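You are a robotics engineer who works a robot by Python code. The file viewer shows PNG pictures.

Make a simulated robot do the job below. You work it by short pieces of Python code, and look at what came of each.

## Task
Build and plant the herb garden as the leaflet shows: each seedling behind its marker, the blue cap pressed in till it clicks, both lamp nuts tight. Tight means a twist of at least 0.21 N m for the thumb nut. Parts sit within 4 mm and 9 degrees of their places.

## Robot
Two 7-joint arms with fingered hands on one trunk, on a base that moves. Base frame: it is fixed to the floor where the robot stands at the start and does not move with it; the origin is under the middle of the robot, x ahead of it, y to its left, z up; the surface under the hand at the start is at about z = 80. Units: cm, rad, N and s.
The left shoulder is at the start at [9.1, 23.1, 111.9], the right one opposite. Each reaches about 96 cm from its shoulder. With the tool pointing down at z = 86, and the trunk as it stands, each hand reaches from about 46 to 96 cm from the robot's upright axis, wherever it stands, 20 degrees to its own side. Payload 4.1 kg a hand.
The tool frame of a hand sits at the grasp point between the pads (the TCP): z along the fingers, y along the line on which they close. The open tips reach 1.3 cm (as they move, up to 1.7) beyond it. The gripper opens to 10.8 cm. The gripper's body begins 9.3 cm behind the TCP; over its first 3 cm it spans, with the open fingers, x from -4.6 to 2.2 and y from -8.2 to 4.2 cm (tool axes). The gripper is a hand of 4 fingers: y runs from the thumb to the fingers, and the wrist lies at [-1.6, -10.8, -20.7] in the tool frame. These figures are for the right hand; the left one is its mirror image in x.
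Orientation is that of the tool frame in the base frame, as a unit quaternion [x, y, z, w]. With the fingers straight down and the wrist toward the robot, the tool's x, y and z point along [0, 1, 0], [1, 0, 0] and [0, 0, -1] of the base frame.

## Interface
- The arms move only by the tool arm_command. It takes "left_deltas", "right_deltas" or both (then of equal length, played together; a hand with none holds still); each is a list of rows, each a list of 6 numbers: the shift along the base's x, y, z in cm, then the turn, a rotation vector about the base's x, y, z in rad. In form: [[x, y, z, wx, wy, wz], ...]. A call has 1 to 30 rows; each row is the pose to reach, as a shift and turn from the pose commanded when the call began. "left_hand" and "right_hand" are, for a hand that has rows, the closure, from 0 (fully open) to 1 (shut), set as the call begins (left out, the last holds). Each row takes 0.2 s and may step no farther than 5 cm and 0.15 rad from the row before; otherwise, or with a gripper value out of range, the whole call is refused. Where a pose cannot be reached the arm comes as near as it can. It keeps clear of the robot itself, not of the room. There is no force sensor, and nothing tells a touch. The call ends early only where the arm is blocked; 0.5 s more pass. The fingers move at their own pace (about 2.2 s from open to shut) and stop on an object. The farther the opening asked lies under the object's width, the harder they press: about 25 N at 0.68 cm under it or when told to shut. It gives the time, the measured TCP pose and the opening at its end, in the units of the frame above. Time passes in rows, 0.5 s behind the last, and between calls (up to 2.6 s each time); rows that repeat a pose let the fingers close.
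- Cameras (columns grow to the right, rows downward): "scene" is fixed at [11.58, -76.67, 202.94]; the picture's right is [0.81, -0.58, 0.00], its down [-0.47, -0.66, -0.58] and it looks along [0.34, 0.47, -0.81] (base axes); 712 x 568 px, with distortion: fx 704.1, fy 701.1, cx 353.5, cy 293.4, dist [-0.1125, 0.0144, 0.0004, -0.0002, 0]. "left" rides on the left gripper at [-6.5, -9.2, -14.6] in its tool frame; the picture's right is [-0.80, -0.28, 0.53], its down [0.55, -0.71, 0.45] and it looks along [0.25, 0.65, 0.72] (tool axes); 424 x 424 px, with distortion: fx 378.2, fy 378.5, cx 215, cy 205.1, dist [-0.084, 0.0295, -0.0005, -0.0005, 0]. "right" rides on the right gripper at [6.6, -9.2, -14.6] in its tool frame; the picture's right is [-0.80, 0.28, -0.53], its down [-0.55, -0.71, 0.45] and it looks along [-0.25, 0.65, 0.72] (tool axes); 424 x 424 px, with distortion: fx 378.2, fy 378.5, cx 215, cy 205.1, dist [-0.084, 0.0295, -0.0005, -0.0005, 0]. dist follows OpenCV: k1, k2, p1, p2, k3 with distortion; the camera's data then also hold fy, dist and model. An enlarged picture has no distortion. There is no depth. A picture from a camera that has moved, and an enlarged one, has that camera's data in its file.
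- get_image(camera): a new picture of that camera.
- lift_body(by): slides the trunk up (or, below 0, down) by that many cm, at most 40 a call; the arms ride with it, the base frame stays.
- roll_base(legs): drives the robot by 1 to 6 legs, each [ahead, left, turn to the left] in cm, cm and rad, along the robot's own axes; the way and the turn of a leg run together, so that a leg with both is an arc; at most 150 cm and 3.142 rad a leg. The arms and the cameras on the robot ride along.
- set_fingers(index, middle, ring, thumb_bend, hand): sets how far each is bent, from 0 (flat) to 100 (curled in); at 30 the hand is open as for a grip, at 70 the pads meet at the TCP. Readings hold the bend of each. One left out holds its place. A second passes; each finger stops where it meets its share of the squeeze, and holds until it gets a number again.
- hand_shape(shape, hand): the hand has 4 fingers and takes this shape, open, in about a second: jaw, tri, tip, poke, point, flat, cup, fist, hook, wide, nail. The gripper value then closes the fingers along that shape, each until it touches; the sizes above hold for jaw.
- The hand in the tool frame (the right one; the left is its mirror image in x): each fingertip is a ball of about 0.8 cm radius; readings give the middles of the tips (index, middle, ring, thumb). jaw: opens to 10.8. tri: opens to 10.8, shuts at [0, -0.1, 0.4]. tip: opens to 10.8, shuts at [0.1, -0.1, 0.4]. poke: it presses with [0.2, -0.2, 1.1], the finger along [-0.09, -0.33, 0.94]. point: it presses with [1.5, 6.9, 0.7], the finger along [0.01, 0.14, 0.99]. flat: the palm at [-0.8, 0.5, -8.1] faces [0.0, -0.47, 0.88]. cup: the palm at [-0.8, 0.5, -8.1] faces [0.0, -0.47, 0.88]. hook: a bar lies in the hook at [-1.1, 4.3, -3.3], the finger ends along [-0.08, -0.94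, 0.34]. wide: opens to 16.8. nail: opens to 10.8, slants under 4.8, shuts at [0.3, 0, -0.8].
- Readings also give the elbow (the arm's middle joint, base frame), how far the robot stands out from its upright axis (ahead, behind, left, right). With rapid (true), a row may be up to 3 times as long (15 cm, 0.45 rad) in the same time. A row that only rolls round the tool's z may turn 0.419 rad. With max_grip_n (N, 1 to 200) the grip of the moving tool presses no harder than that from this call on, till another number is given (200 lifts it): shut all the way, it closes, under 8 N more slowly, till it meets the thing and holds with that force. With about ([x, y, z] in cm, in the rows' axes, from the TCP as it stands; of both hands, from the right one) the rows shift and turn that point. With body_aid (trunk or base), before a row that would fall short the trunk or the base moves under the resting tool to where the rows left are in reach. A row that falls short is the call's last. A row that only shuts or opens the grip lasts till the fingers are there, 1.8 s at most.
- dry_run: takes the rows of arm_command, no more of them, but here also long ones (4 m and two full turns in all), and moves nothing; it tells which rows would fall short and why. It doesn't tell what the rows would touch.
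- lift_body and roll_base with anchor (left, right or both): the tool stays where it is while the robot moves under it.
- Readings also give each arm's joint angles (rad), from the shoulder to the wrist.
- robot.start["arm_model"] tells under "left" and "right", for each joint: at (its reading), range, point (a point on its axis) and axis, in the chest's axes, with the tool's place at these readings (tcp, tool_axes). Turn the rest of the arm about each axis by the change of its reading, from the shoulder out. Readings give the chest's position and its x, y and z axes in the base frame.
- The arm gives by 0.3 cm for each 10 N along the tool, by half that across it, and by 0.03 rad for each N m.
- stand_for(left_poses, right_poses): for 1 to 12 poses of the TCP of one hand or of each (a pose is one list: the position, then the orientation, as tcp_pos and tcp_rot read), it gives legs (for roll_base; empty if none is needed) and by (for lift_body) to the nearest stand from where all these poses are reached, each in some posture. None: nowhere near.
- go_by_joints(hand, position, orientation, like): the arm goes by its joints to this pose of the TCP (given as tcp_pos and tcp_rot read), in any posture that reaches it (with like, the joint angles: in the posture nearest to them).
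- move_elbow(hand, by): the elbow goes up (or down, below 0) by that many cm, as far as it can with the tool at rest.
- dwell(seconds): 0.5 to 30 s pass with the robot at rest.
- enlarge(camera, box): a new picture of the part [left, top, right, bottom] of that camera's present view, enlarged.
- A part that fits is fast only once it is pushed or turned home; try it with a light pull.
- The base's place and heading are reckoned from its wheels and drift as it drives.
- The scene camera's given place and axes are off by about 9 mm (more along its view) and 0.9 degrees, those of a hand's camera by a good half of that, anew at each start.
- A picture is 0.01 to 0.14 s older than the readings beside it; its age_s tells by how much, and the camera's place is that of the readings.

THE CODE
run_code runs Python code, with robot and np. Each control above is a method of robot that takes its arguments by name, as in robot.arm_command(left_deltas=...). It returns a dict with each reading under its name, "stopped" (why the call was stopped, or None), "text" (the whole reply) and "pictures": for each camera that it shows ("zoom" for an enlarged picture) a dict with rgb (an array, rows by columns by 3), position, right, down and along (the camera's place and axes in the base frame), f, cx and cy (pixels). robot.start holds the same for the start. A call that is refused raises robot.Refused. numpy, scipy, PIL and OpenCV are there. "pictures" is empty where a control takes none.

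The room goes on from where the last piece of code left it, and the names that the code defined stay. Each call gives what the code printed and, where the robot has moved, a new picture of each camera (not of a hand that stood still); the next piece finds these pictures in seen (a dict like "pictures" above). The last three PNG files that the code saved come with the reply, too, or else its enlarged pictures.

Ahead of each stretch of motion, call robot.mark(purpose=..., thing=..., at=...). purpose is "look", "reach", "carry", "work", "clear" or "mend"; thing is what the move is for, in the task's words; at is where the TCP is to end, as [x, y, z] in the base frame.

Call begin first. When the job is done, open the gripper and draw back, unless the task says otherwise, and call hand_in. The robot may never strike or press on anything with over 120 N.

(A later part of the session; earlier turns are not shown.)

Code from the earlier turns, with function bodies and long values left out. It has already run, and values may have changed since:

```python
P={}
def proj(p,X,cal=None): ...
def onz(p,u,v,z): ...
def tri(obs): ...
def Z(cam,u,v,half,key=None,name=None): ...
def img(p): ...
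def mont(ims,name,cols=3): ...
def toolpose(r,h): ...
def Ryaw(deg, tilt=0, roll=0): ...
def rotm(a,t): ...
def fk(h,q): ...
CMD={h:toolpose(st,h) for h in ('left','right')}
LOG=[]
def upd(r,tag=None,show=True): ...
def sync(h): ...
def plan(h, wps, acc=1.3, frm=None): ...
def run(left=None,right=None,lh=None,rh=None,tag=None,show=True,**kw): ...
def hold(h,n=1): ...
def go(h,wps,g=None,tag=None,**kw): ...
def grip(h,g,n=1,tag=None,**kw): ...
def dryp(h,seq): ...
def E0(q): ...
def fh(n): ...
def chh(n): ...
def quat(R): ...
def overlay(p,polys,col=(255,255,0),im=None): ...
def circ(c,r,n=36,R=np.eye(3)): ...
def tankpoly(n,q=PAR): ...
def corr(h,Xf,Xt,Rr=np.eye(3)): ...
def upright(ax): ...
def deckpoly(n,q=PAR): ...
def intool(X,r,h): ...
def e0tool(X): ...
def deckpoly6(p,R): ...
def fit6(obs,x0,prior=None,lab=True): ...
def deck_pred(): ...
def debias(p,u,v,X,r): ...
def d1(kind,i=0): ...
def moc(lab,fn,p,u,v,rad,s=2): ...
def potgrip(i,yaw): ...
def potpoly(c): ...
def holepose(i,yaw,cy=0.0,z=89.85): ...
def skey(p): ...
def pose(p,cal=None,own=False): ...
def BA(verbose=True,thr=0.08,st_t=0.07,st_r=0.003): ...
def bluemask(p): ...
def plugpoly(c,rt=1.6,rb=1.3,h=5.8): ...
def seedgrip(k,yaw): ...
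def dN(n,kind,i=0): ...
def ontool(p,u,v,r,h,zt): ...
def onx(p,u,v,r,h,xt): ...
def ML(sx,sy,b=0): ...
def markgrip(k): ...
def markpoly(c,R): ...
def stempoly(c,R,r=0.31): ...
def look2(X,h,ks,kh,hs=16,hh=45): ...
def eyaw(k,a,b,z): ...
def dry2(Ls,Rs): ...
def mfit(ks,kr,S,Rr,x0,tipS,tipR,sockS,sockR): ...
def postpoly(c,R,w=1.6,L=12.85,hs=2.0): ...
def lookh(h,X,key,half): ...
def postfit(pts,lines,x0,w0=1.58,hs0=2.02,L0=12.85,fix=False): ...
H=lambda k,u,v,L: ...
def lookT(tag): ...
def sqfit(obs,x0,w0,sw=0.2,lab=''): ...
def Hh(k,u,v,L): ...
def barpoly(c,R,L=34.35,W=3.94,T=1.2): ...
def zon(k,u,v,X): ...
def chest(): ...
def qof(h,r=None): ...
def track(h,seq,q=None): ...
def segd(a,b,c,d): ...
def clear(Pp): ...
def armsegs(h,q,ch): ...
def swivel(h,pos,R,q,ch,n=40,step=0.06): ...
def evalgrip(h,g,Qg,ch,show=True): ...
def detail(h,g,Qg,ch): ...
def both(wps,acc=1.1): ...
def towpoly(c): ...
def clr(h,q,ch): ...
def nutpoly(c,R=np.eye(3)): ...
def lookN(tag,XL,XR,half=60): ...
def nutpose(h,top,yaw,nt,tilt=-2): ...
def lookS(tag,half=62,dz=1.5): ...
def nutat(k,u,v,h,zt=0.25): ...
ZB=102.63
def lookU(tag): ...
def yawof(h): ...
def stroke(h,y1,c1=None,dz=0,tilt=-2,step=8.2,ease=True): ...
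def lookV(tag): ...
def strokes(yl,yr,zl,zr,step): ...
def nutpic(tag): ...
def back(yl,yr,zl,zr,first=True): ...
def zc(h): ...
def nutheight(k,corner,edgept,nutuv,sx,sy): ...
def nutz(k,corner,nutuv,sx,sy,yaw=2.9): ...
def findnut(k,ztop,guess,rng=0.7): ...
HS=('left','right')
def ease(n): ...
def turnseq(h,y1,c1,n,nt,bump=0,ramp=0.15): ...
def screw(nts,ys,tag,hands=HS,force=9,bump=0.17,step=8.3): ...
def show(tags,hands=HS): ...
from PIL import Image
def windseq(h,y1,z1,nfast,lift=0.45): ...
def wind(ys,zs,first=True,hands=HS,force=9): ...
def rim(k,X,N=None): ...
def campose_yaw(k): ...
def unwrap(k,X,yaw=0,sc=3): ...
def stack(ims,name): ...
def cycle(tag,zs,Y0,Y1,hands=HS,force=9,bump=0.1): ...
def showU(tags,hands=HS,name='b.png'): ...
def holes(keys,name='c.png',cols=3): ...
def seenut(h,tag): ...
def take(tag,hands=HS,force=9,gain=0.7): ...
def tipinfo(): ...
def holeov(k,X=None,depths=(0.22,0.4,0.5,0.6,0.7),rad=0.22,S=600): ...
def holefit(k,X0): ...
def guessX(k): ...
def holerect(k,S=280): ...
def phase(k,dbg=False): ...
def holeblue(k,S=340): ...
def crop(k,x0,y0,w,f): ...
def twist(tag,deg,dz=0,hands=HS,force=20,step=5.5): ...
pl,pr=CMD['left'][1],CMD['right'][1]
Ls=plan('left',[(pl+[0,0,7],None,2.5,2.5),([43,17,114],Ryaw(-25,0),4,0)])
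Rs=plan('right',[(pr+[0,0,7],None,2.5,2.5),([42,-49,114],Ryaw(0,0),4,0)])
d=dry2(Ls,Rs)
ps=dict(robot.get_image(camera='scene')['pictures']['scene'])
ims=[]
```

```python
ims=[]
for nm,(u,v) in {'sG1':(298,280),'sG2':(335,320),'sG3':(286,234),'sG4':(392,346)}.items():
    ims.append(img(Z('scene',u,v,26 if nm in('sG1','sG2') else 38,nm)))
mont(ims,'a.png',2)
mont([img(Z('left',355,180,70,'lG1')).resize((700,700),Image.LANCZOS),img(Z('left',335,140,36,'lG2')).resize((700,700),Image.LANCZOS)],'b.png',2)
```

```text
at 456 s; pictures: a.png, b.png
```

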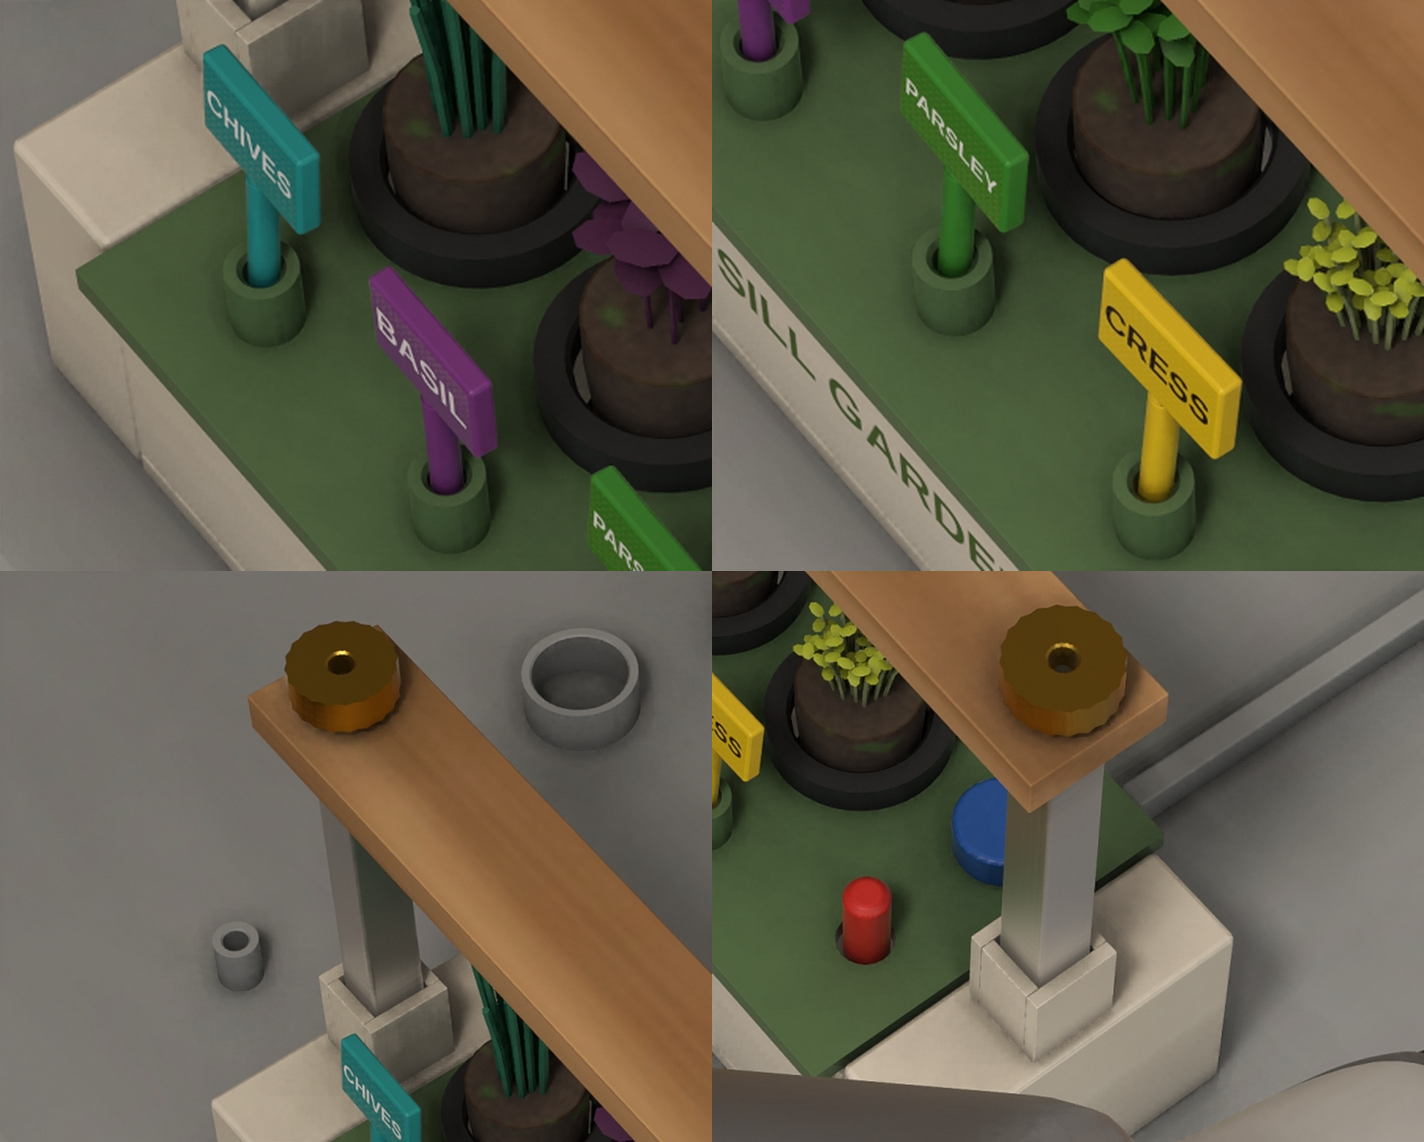

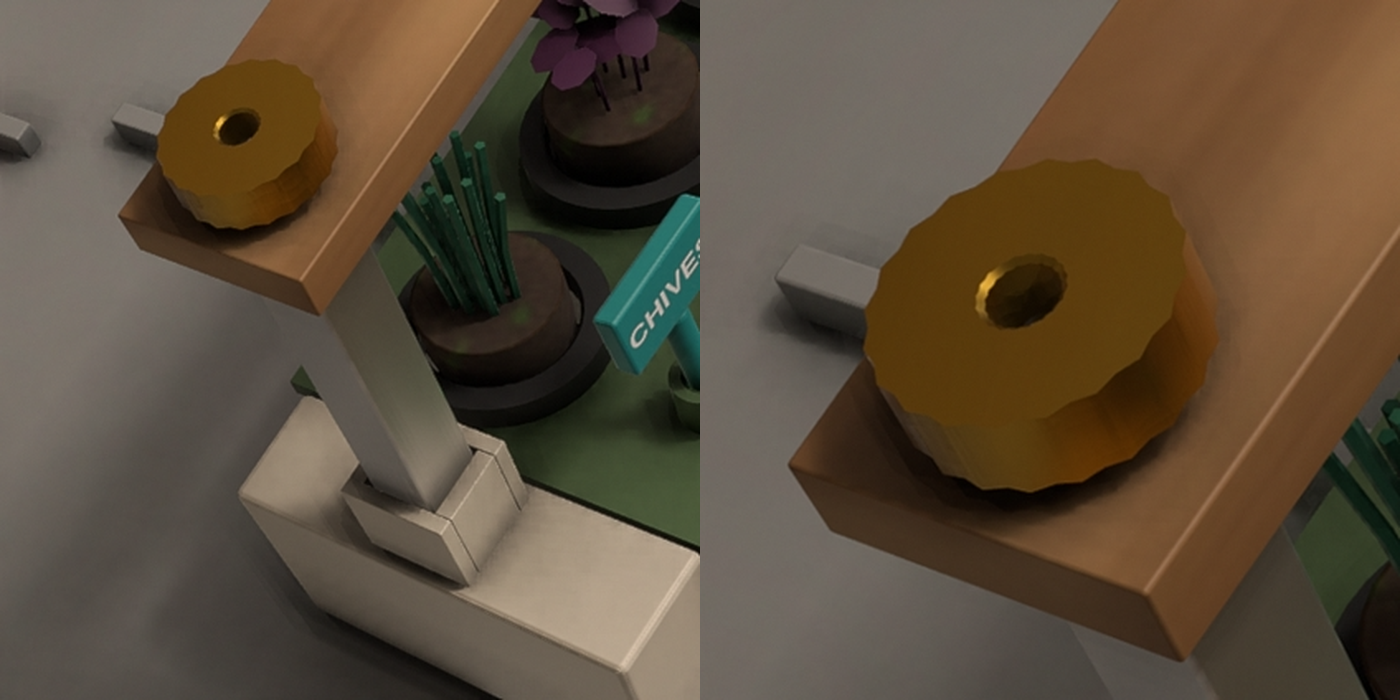

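```python
zm=93.5
print('deck',eyaw('sG1',(78,272),(340,570),86.5),'bar',eyaw('sG3',(250,699-571),(655,570),ZB))
print('chives',eyaw('sG1',(205,54),(300,165),zm),eyaw('sG1',(205,124),(302,235),zm-2))
print('basil',eyaw('sG1',(372,278),(478,405),zm),eyaw('sG1',(372,338),(479,458),zm-2))
print('parsley',eyaw('sG2',(904-712,43),(1008-712,168),zm),eyaw('sG2',(901-712,108),(1005-712,232),zm-2))
print('cress',eyaw('sG2',(1105-712,270),(1221-712,392),zm),eyaw('sG2',(1099-712,336),(1216-712,459),zm-2))
s1=P['lG1']['rgb'].shape[0]/700; s2=P['lG2']['rgb'].shape[0]/700
c,e=tri([('sG3',250,699-571),('lG2',(1147-700)*s2,592*s2)]); print('bar corner',c.round(2),e)
n,e=tri([('sG3',341,662-571),('lG2',(1021-700)*s2,290*s2)]); print('nut top',n.round(2),e,'over bar',(n-c)[2].round(2))
so,e=tri([('sG3',321,980-571),('lG1',440*s1,530*s1)]); print('socket corner',so.round(2),e,'bar over socket',(c-so)[2].round(2))
zs_=so[2]
for k,pts,nut,corner in (('sG3',[(321,980-571),(446,985-571)],(341,662-571),(250,699-571)),('sG4',[(972-712,936-571),(1116-712,951-571)],(1063-712,658-571),(1030-712,786-571))):
    m=np.mean([onz(P[k],*q,zs_) for q in pts],0); t=onz(P[k],*nut,n[2]); print(k,'socket centre',m.round(2),'nut',t.round(2),'offset',(t-m)[:2].round(2),'bar corner at ZB',onz(P[k],*corner,ZB).round(2))
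print('s86 corners',onz(P['s86sl'],165,335,ZB).round(2),onz(P['s86sr'],296,511,ZB).round(2))
```

```text
deck 2.9 bar 2.2
chives 1.4 2.0
basil 0.8 2.6
parsley 0.6 0.9
cress 4.1 4.3
bar corner [ 49.08   4.94 102.48] [0.027, 0.027]
nut top [ 51.     3.42 103.99] [0.014, 0.014] over bar 1.52
socket corner [49.71  4.54 91.08] [0.079, 0.079] bar over socket 11.4
sG3 socket centre [50.97  3.46 91.08] nut [ 50.98   3.42 103.99] offset [ 0.02 -0.04] bar corner at ZB [ 49.     4.8  102.63]
sG4 socket centre [ 52.56 -27.71  91.08] nut [ 52.53 -27.81 103.99] offset [-0.04 -0.09] bar corner at ZB [ 50.49 -29.41 102.63]
s86 corners [ 48.95   4.94 102.63] [ 49.88 -29.38 102.63]
at 456 s; pictures: none, as the robot has not moved
```

Request:
hand_in()

```text
Handed in.
```

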